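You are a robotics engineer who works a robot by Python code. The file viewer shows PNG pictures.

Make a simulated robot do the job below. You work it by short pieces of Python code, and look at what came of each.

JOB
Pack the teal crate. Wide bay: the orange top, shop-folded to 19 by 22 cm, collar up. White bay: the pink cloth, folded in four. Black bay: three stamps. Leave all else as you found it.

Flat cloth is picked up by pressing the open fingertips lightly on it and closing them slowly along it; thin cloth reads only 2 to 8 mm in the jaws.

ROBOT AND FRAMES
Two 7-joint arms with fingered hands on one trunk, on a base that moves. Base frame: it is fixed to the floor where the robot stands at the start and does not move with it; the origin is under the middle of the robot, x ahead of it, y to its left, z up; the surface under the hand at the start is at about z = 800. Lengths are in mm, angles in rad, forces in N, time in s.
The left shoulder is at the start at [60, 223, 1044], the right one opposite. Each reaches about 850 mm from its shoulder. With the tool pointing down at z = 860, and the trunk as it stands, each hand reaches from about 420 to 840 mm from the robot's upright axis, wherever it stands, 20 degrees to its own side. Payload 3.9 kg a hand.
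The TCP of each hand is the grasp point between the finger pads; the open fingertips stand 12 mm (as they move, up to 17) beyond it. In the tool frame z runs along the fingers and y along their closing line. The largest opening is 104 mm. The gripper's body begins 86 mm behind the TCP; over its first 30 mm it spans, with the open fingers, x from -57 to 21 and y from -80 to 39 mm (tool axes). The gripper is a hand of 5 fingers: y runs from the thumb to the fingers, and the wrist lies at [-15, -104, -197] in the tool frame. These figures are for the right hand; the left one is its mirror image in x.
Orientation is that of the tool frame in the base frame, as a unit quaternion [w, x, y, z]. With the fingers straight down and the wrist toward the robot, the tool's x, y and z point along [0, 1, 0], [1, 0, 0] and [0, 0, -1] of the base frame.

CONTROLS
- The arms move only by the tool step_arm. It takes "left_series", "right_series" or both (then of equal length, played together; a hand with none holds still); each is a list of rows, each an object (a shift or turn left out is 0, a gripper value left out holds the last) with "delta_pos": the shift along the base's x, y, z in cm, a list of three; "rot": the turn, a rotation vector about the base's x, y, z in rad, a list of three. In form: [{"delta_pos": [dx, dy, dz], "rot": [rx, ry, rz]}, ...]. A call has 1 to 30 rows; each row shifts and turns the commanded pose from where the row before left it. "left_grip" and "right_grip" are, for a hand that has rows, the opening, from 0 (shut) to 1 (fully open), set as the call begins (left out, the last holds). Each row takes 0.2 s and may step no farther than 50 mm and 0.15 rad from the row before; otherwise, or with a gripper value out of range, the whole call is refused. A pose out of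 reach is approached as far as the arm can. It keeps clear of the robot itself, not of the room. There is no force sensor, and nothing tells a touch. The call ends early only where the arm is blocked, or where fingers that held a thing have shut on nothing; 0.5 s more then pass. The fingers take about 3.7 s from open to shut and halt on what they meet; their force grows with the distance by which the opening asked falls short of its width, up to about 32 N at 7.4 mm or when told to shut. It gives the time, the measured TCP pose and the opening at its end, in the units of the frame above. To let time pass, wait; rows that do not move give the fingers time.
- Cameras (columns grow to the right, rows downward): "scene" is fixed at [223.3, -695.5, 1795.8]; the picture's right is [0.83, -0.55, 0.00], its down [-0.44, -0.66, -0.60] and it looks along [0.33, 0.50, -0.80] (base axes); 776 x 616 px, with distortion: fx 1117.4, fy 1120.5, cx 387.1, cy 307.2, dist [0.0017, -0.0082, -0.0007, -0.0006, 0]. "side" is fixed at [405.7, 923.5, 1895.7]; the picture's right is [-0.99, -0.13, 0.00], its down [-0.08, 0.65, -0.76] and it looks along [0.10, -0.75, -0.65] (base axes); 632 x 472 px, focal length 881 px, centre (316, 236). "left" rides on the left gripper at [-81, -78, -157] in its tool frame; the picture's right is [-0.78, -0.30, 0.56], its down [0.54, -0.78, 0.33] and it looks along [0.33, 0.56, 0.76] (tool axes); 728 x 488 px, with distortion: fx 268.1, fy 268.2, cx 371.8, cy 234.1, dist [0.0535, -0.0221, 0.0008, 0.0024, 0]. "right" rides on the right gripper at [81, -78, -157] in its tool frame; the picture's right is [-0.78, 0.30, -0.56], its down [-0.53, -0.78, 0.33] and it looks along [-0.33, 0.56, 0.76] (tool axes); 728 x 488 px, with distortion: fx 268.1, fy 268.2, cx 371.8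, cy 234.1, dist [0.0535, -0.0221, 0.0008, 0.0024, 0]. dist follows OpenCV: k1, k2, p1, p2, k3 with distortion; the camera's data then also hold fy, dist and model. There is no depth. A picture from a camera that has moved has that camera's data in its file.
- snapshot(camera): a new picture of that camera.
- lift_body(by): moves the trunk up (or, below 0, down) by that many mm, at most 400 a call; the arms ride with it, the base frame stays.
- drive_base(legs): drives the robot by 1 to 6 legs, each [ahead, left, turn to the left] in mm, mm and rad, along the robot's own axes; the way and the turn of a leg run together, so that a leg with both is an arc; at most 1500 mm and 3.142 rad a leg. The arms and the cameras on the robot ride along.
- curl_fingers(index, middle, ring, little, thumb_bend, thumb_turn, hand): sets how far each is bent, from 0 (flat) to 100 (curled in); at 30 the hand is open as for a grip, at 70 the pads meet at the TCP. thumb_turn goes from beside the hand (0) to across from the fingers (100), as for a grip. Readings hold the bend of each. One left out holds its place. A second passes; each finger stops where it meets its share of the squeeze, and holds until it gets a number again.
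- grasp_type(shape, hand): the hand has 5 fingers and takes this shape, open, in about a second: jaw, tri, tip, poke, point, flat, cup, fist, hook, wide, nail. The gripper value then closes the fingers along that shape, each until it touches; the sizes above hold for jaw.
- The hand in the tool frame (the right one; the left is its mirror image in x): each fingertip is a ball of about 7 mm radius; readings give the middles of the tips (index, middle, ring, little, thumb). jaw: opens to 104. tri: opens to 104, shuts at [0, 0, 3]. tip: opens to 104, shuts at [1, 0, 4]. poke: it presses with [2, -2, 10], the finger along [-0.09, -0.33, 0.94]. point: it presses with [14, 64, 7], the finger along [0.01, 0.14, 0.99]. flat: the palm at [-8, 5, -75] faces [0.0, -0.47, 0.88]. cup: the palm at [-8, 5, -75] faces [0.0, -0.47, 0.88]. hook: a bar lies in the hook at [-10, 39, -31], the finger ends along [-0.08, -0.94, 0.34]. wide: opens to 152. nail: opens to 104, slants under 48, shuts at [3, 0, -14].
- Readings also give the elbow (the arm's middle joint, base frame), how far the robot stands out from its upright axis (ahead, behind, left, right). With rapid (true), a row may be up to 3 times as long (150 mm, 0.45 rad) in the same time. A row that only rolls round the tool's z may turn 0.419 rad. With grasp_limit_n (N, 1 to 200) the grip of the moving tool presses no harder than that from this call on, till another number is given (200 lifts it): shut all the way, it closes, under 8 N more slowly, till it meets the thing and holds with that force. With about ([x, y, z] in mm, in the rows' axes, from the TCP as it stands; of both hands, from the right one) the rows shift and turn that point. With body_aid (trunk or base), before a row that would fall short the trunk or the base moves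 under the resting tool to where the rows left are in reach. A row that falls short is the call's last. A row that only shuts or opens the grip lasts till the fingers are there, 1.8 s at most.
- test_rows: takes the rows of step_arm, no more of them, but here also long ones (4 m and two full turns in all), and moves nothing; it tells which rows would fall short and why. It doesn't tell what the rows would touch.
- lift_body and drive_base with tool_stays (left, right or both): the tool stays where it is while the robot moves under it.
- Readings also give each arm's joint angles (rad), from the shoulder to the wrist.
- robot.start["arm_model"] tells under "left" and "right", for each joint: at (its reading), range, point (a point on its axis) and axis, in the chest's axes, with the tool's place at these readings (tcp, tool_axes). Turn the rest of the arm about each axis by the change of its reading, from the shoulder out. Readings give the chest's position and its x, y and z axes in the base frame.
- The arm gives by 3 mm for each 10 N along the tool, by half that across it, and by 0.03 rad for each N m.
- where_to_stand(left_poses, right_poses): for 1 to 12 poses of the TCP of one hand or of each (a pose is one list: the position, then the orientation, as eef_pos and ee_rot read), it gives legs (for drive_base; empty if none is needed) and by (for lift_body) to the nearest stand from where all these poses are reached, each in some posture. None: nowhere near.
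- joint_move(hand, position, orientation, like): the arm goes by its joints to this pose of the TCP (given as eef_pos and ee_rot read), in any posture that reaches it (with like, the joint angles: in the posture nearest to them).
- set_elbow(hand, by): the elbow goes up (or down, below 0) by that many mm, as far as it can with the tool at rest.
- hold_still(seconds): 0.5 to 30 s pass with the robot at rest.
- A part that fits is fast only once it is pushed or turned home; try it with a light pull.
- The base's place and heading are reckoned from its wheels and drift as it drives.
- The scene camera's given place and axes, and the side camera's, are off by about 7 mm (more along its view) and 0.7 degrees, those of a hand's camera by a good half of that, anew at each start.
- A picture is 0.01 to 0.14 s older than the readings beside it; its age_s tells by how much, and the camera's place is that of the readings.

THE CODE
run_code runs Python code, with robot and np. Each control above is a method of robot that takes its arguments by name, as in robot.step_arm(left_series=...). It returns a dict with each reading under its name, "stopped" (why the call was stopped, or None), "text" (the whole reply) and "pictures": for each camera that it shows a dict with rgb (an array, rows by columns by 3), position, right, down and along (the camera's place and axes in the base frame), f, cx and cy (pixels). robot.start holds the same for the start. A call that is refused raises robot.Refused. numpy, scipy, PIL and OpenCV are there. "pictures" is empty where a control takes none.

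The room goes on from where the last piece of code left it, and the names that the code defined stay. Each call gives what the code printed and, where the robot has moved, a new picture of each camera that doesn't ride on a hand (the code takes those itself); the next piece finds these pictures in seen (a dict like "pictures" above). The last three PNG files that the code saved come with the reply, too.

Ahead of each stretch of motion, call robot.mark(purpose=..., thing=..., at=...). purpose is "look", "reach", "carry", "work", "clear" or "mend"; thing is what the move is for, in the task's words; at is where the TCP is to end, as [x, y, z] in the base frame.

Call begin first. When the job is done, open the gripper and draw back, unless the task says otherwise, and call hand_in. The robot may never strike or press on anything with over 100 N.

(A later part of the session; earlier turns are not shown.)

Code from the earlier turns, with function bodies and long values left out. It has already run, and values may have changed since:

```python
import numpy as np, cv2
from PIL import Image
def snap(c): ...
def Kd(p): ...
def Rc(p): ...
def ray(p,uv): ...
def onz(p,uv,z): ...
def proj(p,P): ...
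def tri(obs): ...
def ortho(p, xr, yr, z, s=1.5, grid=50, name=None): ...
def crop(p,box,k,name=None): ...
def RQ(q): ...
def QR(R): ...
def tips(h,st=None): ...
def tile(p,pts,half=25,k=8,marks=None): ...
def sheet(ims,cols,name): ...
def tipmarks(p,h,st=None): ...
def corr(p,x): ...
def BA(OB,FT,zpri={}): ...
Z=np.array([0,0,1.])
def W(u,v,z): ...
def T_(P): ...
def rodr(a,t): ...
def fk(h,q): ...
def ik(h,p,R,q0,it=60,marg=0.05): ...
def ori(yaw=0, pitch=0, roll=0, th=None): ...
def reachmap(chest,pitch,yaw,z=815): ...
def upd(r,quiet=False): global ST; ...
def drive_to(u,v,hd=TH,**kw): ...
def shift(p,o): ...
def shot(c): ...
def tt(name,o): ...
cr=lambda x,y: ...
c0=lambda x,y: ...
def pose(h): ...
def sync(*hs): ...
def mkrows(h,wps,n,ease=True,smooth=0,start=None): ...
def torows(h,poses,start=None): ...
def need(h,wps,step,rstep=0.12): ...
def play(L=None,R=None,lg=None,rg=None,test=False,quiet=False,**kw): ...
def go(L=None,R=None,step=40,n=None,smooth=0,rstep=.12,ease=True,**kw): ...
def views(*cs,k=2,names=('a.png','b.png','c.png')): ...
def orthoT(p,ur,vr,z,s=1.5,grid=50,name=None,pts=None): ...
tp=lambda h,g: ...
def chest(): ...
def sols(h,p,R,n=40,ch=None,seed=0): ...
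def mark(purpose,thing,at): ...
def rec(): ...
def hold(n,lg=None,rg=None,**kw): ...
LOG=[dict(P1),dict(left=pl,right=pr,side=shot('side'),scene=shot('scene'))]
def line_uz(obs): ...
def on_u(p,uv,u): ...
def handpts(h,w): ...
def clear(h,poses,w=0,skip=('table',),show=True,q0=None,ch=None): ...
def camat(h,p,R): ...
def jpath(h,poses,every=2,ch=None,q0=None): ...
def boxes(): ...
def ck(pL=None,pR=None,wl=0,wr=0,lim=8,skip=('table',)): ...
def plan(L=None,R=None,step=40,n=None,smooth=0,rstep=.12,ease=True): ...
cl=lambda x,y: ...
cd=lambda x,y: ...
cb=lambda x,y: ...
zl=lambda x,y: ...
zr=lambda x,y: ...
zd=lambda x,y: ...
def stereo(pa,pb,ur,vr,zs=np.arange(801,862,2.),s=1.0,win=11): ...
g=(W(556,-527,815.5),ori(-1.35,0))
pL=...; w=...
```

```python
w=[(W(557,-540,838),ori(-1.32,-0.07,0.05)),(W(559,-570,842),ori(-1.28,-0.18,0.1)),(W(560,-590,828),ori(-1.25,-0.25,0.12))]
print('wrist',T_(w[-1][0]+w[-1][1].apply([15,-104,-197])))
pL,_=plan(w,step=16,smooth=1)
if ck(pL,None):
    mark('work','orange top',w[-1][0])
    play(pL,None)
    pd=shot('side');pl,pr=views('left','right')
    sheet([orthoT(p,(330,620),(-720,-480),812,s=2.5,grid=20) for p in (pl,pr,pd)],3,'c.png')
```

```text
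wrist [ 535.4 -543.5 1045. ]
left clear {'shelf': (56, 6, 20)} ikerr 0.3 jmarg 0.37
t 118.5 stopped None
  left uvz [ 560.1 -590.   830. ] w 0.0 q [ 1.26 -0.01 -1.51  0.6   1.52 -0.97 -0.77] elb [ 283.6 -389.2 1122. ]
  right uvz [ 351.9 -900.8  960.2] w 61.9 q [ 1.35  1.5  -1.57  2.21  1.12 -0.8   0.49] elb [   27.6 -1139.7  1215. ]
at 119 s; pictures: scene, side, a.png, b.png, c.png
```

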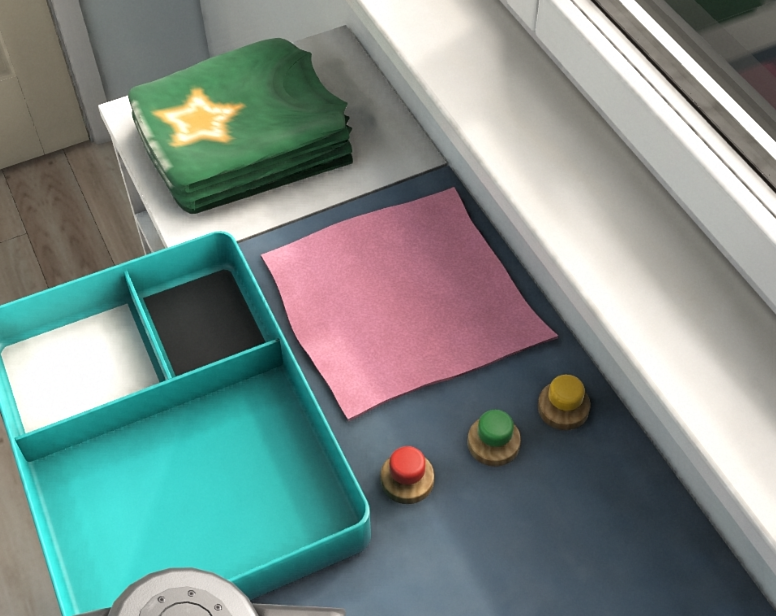

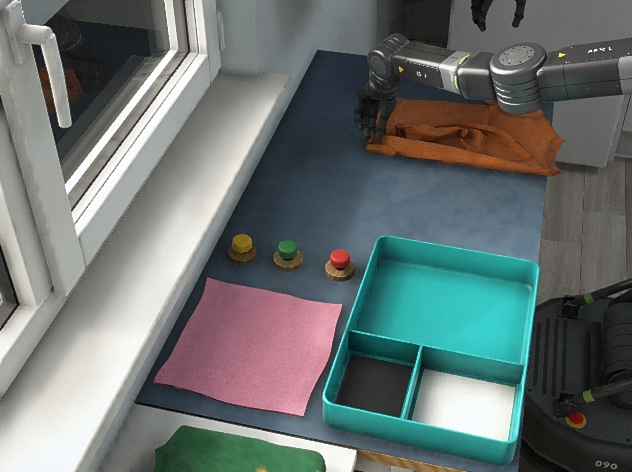

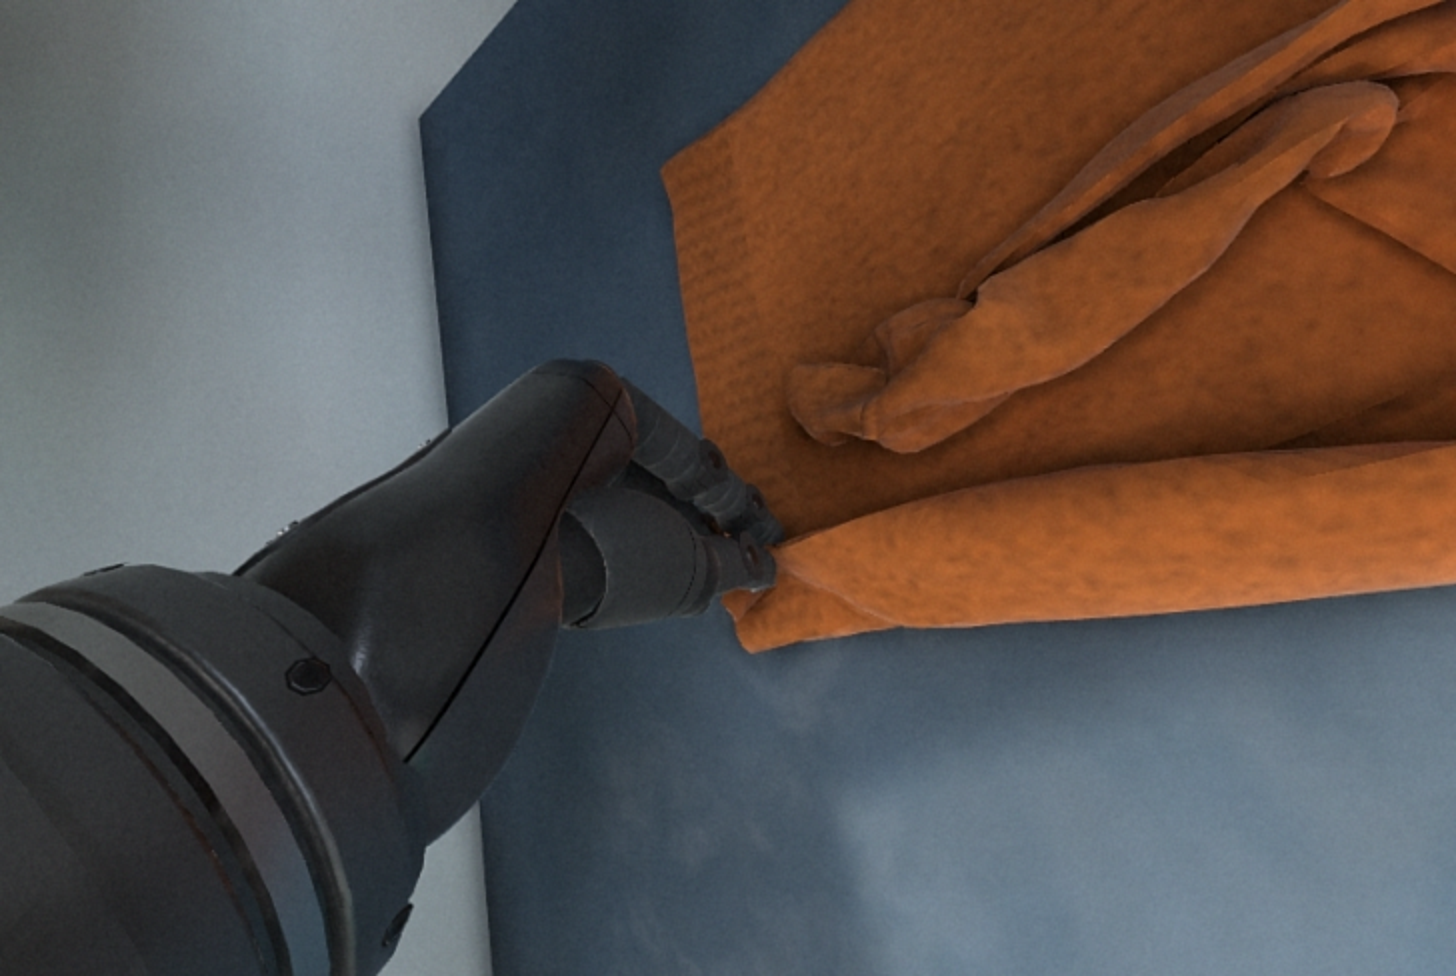

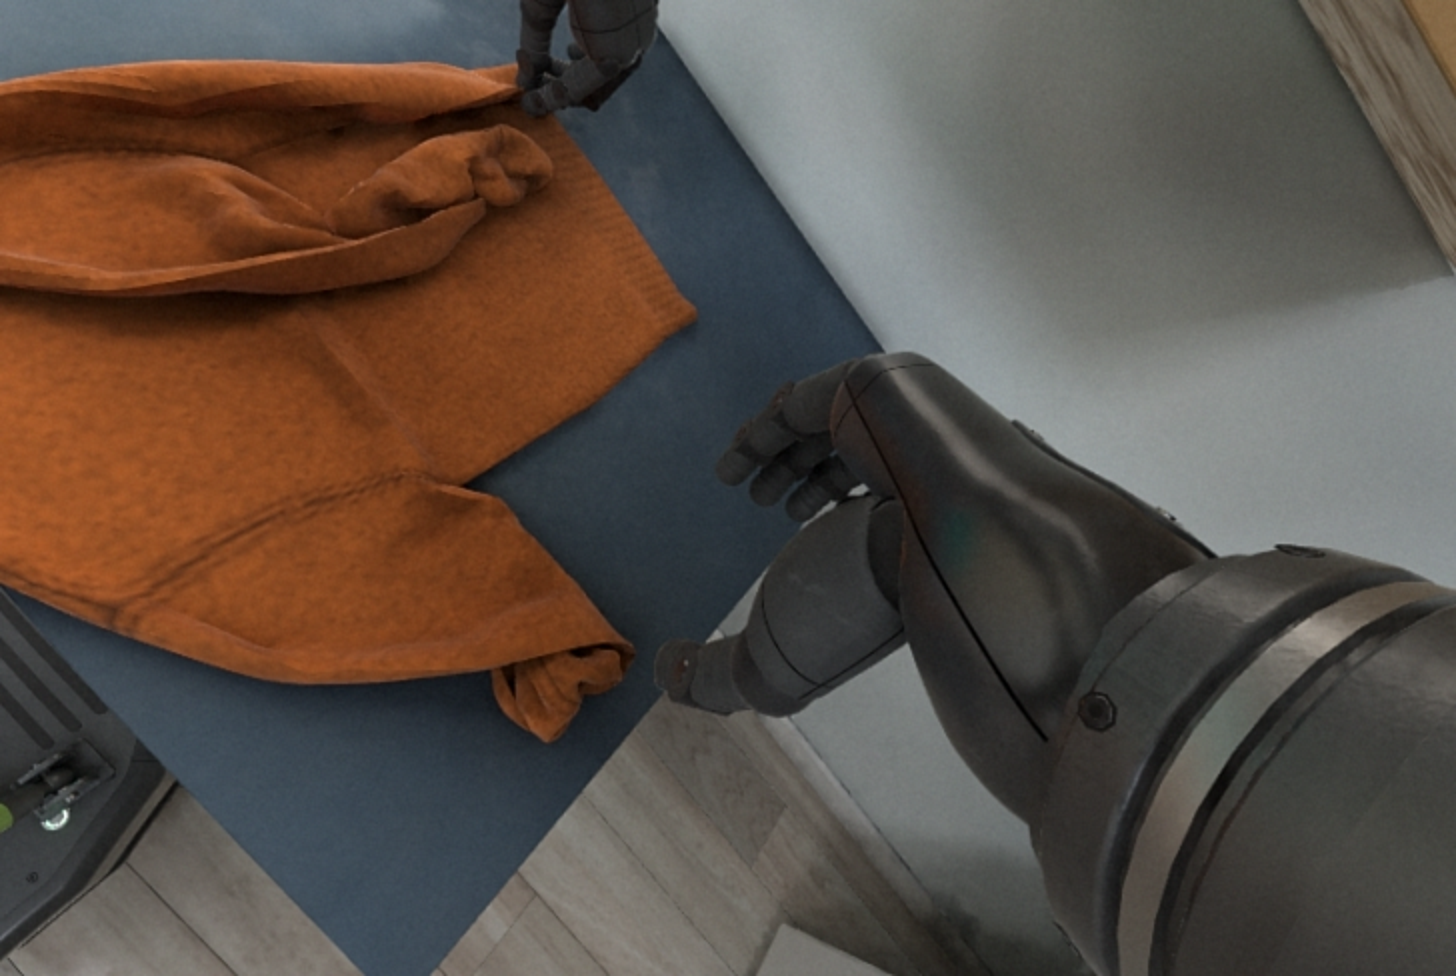

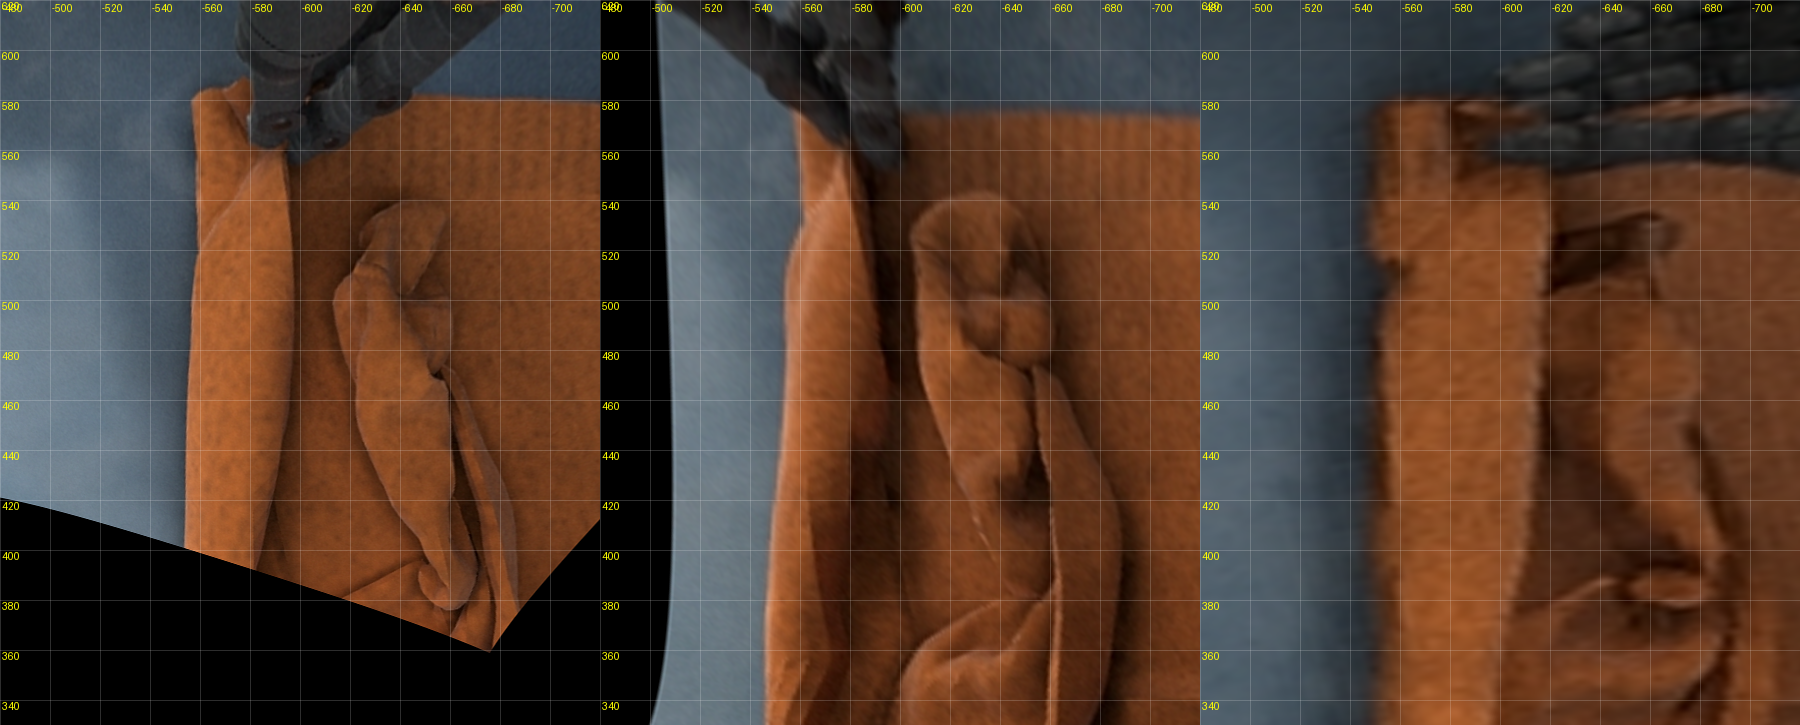

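```python
pL,_=plan([(W(560,-578,826),None)],step=10)
mark('work','orange top',W(560,-578,826))
if ck(pL,None):
    play(pL,None)
    mark('clear','orange top',W(500,-500,920))
    hold(1,lg=0.25)
    w=[(W(556,-577,862),ori(-1.25,-0.15,0.1)),(W(470,-480,930),ori(-0.8,0))]
    pL,_=plan(w,step=35,smooth=1)
    if ck(pL,None,40):
        play(pL,None,lg=0.4)
        pd=shot('side');pl,pr=views('left','right');LOG.append(dict(left=pl,right=pr,side=pd))
        sheet([orthoT(p,(160,620),(-720,-480),812,s=2.3,grid=20) for p in (pl,pr,pd)],3,'c.png')
```

```text
left clear {'shelf': (58, 0, 20)} ikerr 0.1 jmarg 0.39
t 119.6 stopped None
  left uvz [ 559.9 -578.5  826.7] w 0.0 q [ 1.25  0.02 -1.51  0.63  1.52 -0.96 -0.77] elb [ 283.1 -377.2 1120. ]
  right uvz [ 352.  -901.1  960.1] w 61.9 q [ 1.35  1.5  -1.57  2.21  1.12 -0.8   0.49] elb [   27.6 -1139.7  1215. ]
t 121.1 stopped None
  left uvz [ 560.  -578.7  826.9] w 28.0 q [ 1.25  0.02 -1.51  0.63  1.52 -0.96 -0.77] elb [ 283.2 -378.2 1120. ]
  right uvz [ 352.  -901.2  960.1] w 61.9 q [ 1.35  1.5  -1.57  2.21  1.12 -0.8   0.49] elb [   27.6 -1139.7  1215. ]
left clear {'shelf': (58, 0, 20)} ikerr 0.1 jmarg 0.49
t 123.0 stopped None
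  left uvz [ 469.9 -480.3  932. ] w 39.2 q [ 1.3   0.74 -1.48  1.7   1.23 -0.85  0.2 ] elb [ 215.  -160.2 1156. ]
  right uvz [ 351.3 -900.9  960.3] w 61.9 q [ 1.35  1.5  -1.57  2.21  1.12 -0.8   0.48] elb [   26.6 -1139.8  1215. ]
at 123 s; pictures: scene, side, a.png, b.png, c.png
```

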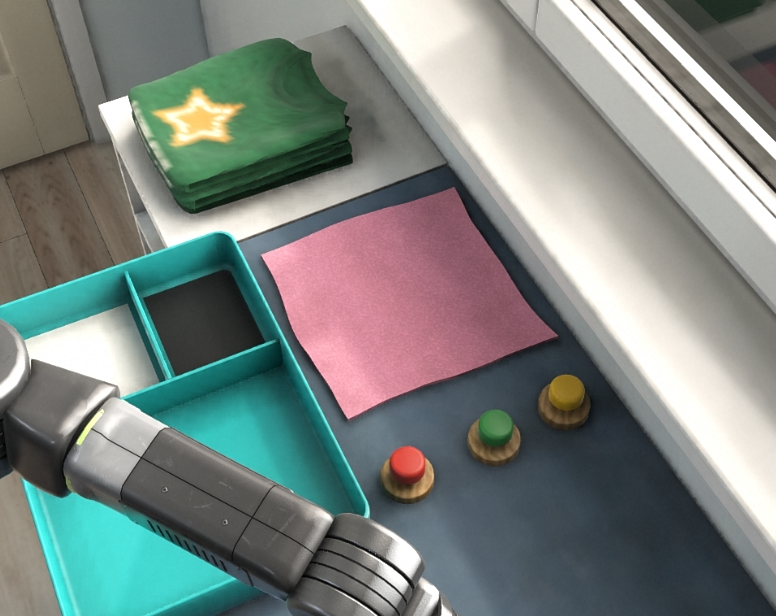

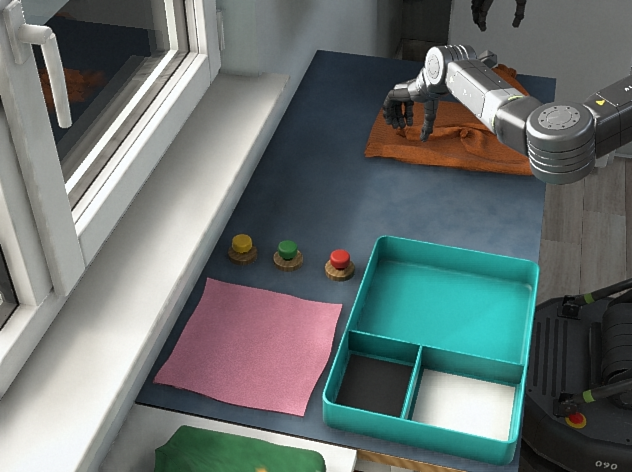

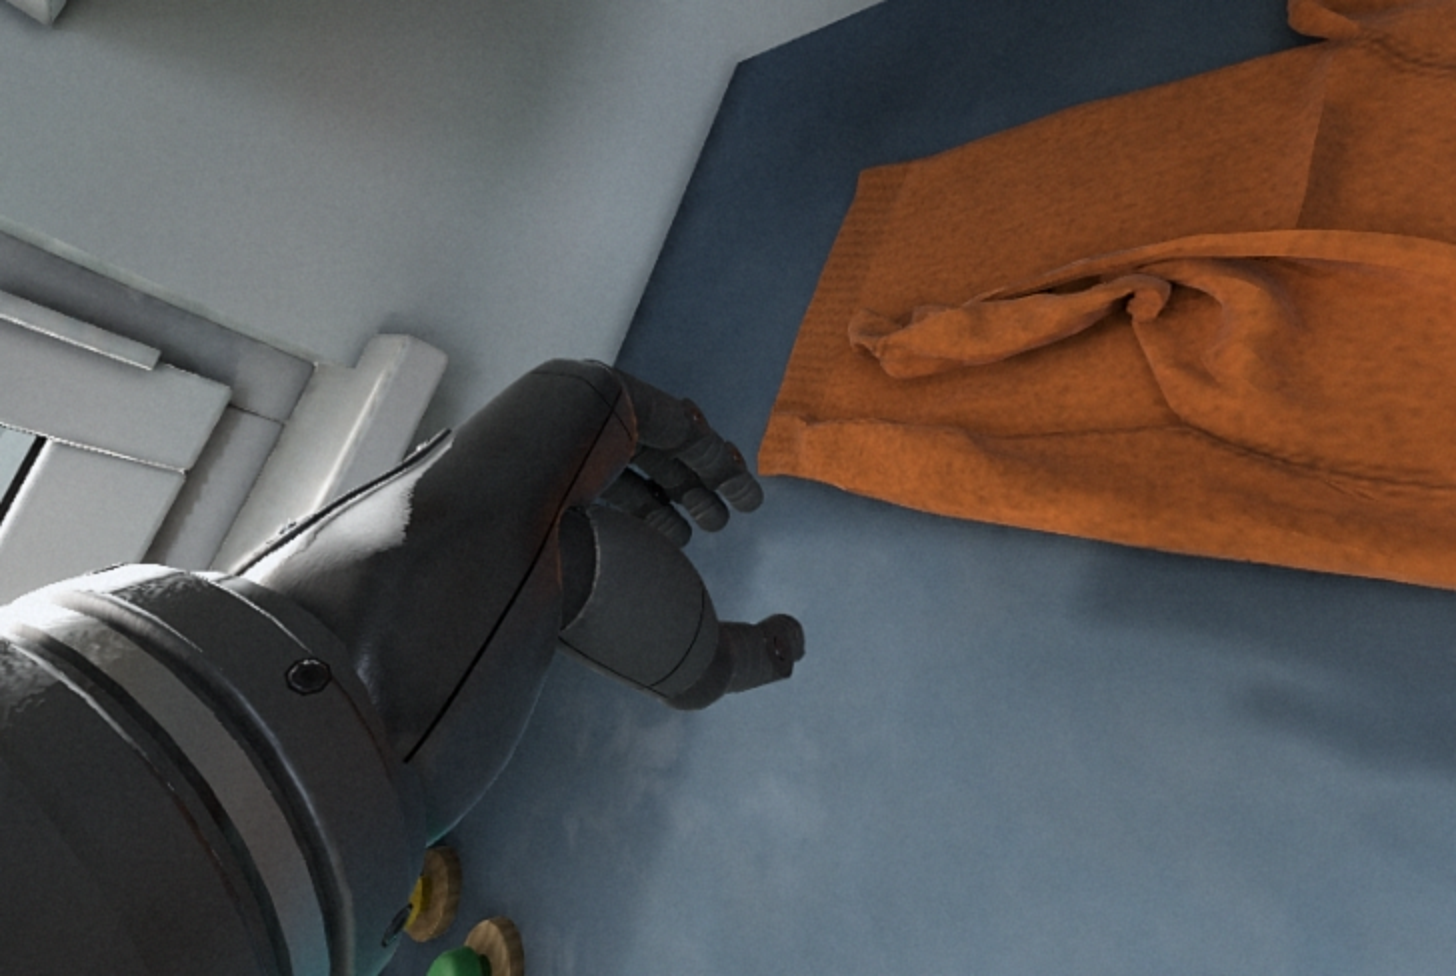

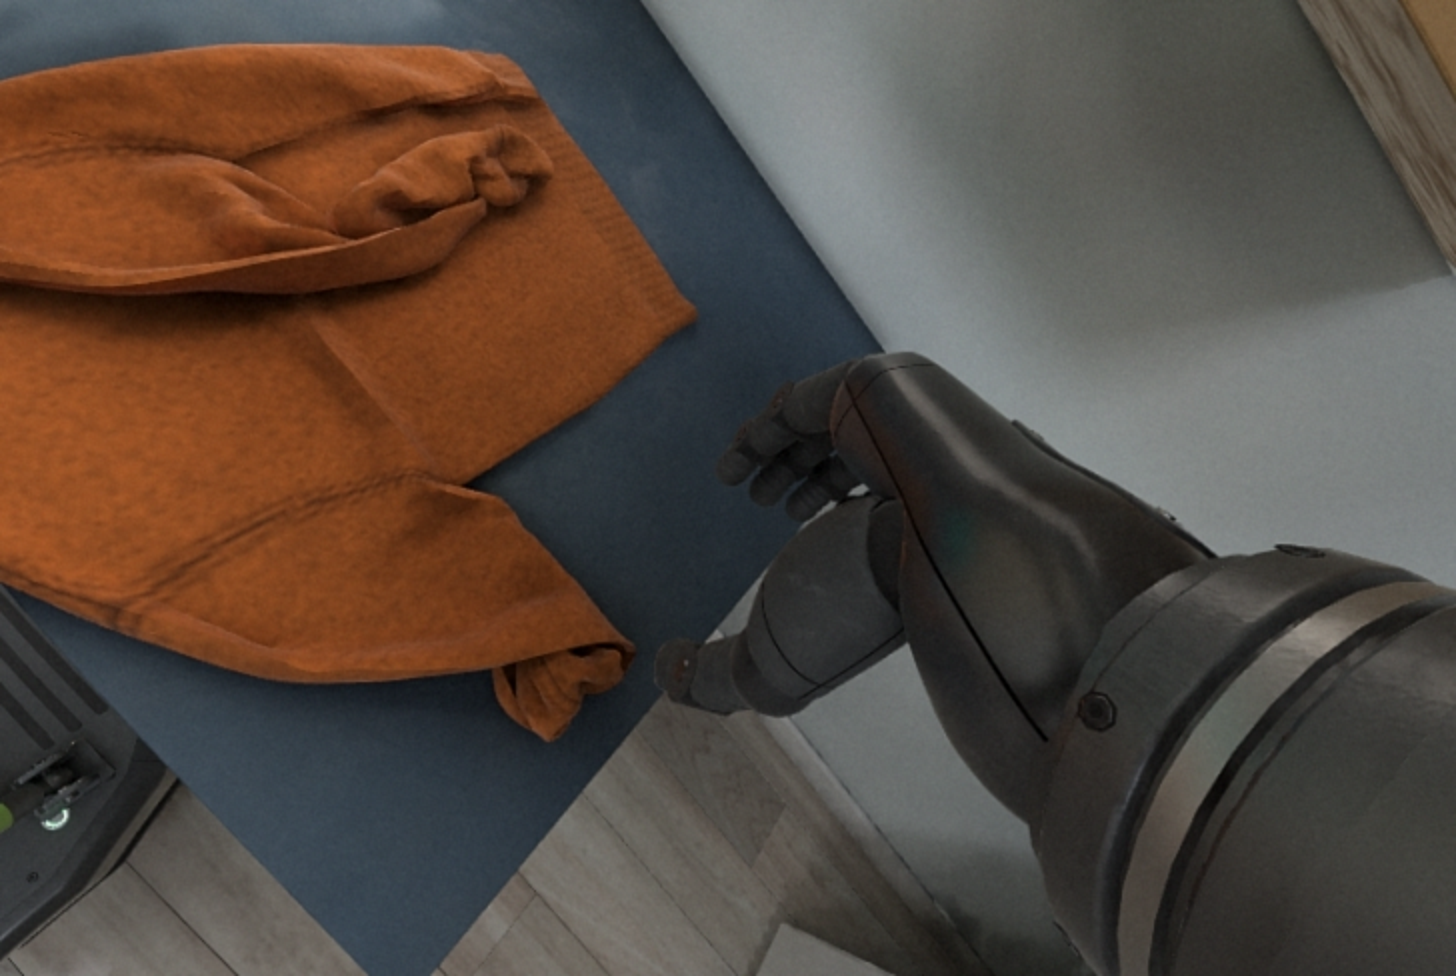

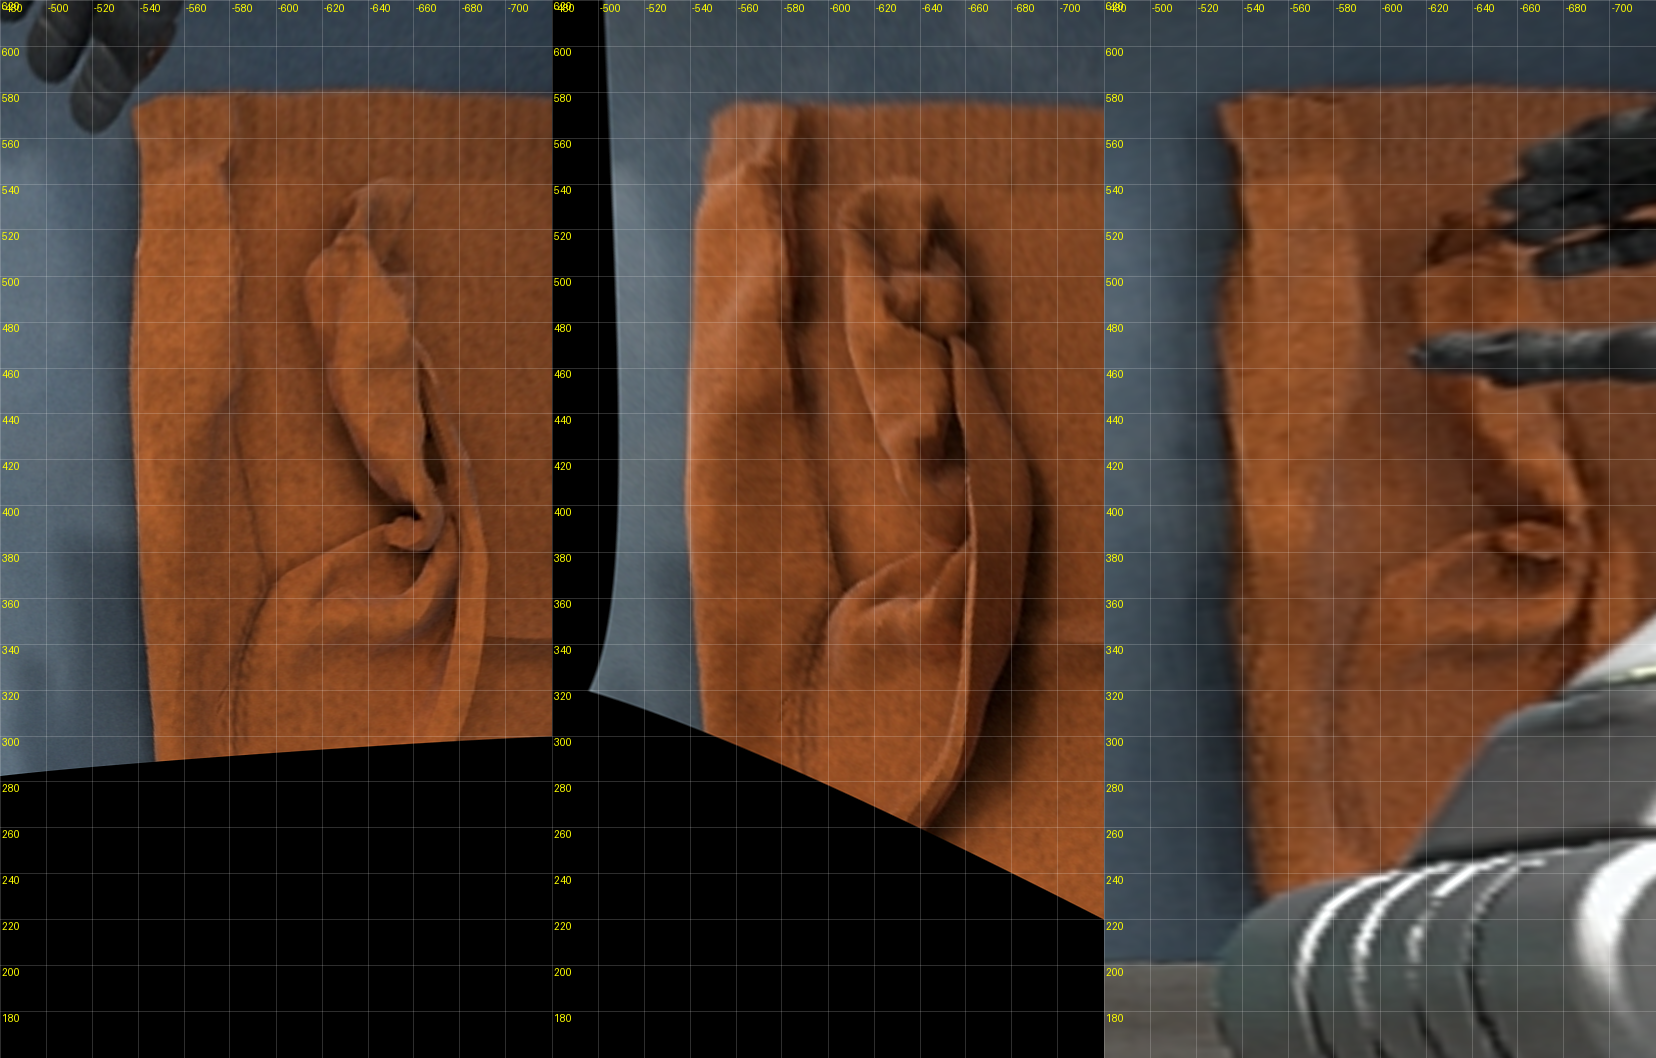

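```python
pr_hi=pr
w=[(W(335,-915,905),ori(0.0,0))]
_,pR=plan(None,w,step=30)
if ck(None,pR,0,60):
    mark('reach','orange top',W(330,-930,830))
    play(None,pR,rg=0.55)
    pd=shot('side');pr=shot('right');crop(pr,(0,0,728,488),2,'a.png')
    def bright(I):
        a=np.array(I).astype(float);return Image.fromarray(np.clip((a/np.percentile(a,99.7))**0.85*255,0,255).astype(np.uint8))
    sheet([bright(orthoT(p,(270,380),(-980,-870),825,s=6,grid=0)) for p in (pr,pr_hi)]+[orthoT(pr,(270,380),(-980,-870),825,s=6,grid=10)],3,'b.png')
    bright(crop(pd,(475,55,535,115),12)).save('c.png')
```

```text
right clear {} ikerr 0.5 jmarg 0.24
t 124.7 stopped None
  left uvz [ 469.8 -480.9  931.8] w 39.2 q [ 1.3   0.74 -1.48  1.7   1.23 -0.86  0.2 ] elb [ 216.  -159.9 1156. ]
  right uvz [ 336.5 -916.3  905.4] w 56.7 q [ 1.19  1.46 -1.64  2.27  0.6  -0.92  1.19] elb [   34.4 -1137.8  1203. ]
at 125 s; pictures: scene, side, a.png, b.png, c.png
```

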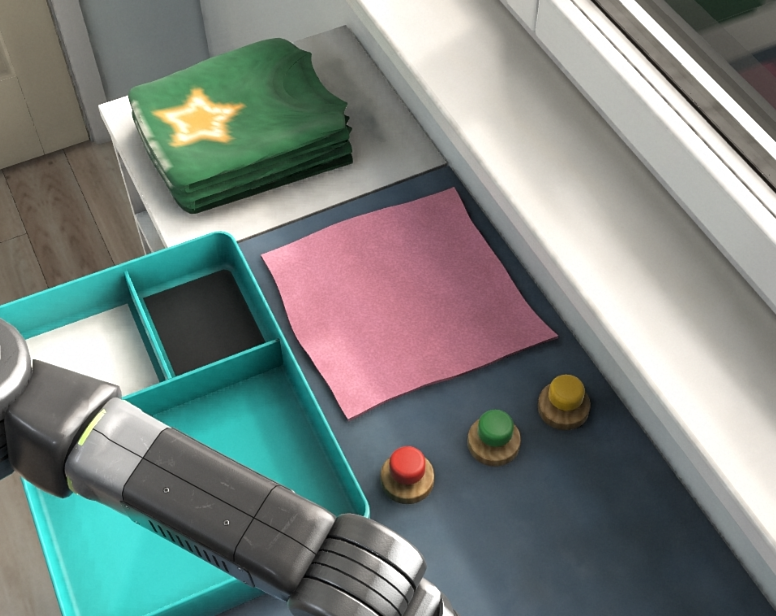

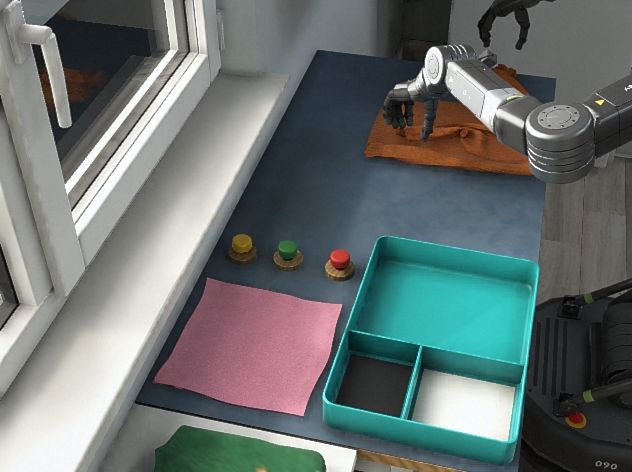

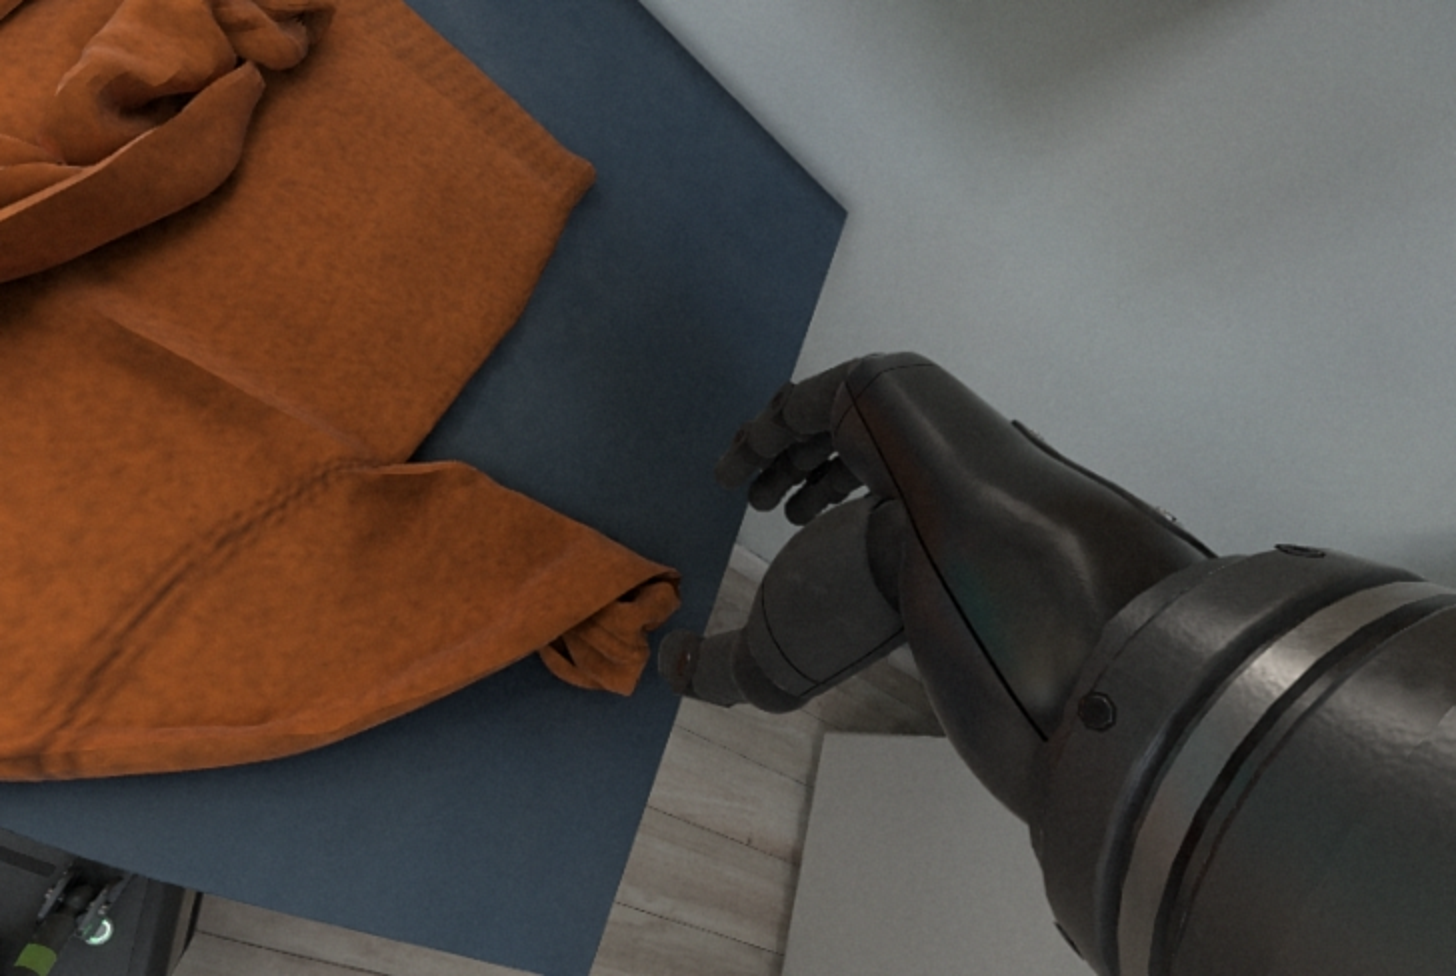

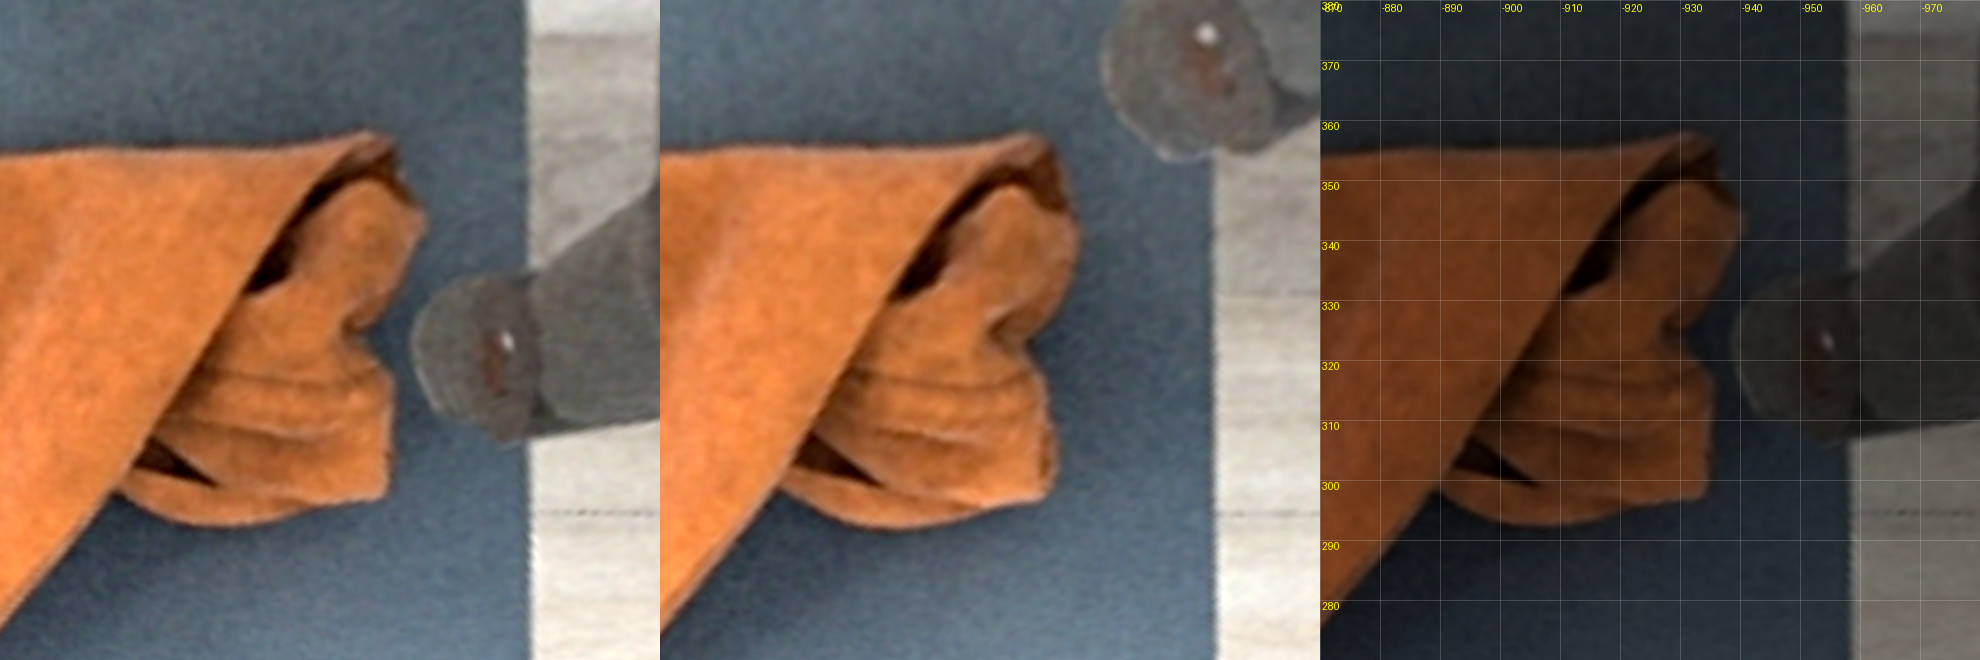

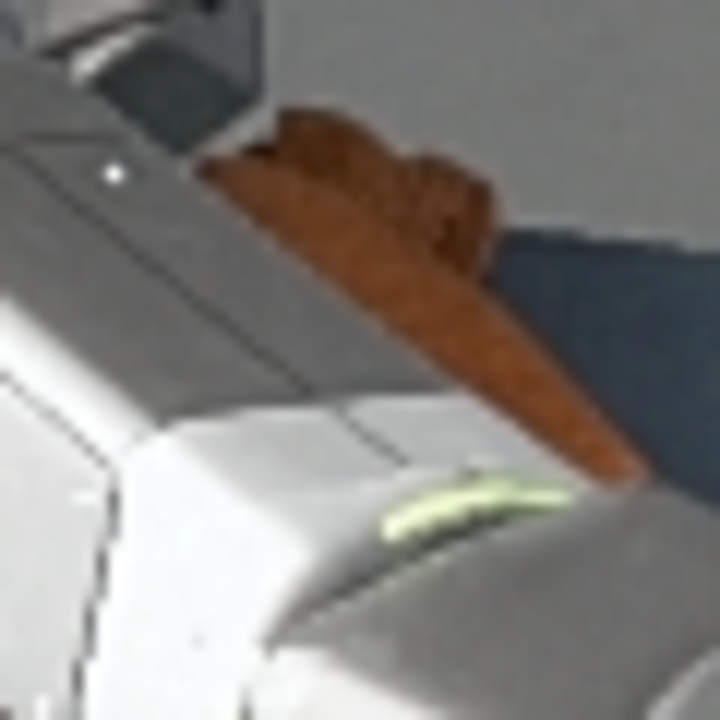

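```python
g=(W(311,-926,825),ori(-0.15,0))
_,pR=plan(None,[(g[0]+35*Z,g[1]),g],step=25,smooth=1)
mark('reach','orange top',g[0])
if ck(None,pR,0,45):
    play(None,pR,rg=0.38)
    hold(2,rg=0);rec()
    w=[(W(315,-935,880),ori(-0.05,0)),(W(350,-850,985),ori(0.6,0))]
    _,pR=plan(None,w,step=30,smooth=1)
    if ck(None,pR):
        mark('work','orange top',w[-1][0])
        play(None,pR)
        pd=shot('side');pl,pr=views('left','right');crop(pd,(340,0,580,200),5,'c.png')
```

```text
right clear {} ikerr 0.5 jmarg 0.24
t 126.3 stopped None
  left uvz [ 469.7 -480.9  932. ] w 39.2 q [ 1.3   0.74 -1.48  1.7   1.23 -0.86  0.2 ] elb [ 216.  -159.9 1155. ]
  right uvz [ 312.1 -927.2  824.9] w 40.2 q [ 1.09  1.38 -1.82  2.2   0.24 -0.92  1.58] elb [   51.9 -1132.6  1182. ]
t 129.0 stopped None
  left uvz [ 469.8 -480.9  931.8] w 39.2 q [ 1.3   0.74 -1.48  1.7   1.23 -0.86  0.2 ] elb [ 216.  -159.9 1155. ]
  right uvz [ 312.2 -927.2  825. ] w 0.0 q [ 1.09  1.38 -1.82  2.2   0.25 -0.92  1.58] elb [   51.9 -1132.6  1182. ]
left 39.2 [54.0, 54.0, 54.0, 54.0, 55.0, 100.0] [[-5.8, 26.6, 4.5], [10.3, 27.0, 3.2], [28.3, 27.4, 0.0], [43.6, 30.2, -12.1], [-0.1, -28.0, 2.3]]
right 0.0 [67.0, 71.0, 72.0, 71.0, 70.0, 100.0] [[8.3, 7.2, 4.6], [-12.1, 1.3, 5.0], [-26.6, -0.1, 0.0], [-42.8, 1.6, -12.5], [1.3, -6.2, 2.6]]
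right clear {'shelf': (116, 8, 1)} ikerr 0.0 jmarg 0.23
t 131.8 stopped None
  left uvz [ 470.  -480.7  931.7] w 39.2 q [ 1.3   0.74 -1.48  1.7   1.23 -0.86  0.2 ] elb [ 216.  -159.9 1155. ]
  right uvz [ 350.5 -851.8  984.8] w 0.0 q [ 1.42  1.41 -1.54  2.23  1.28 -0.86  0.32] elb [   57.1 -1133.9  1213. ]
at 132 s; pictures: scene, side, a.png, b.png, c.png
```

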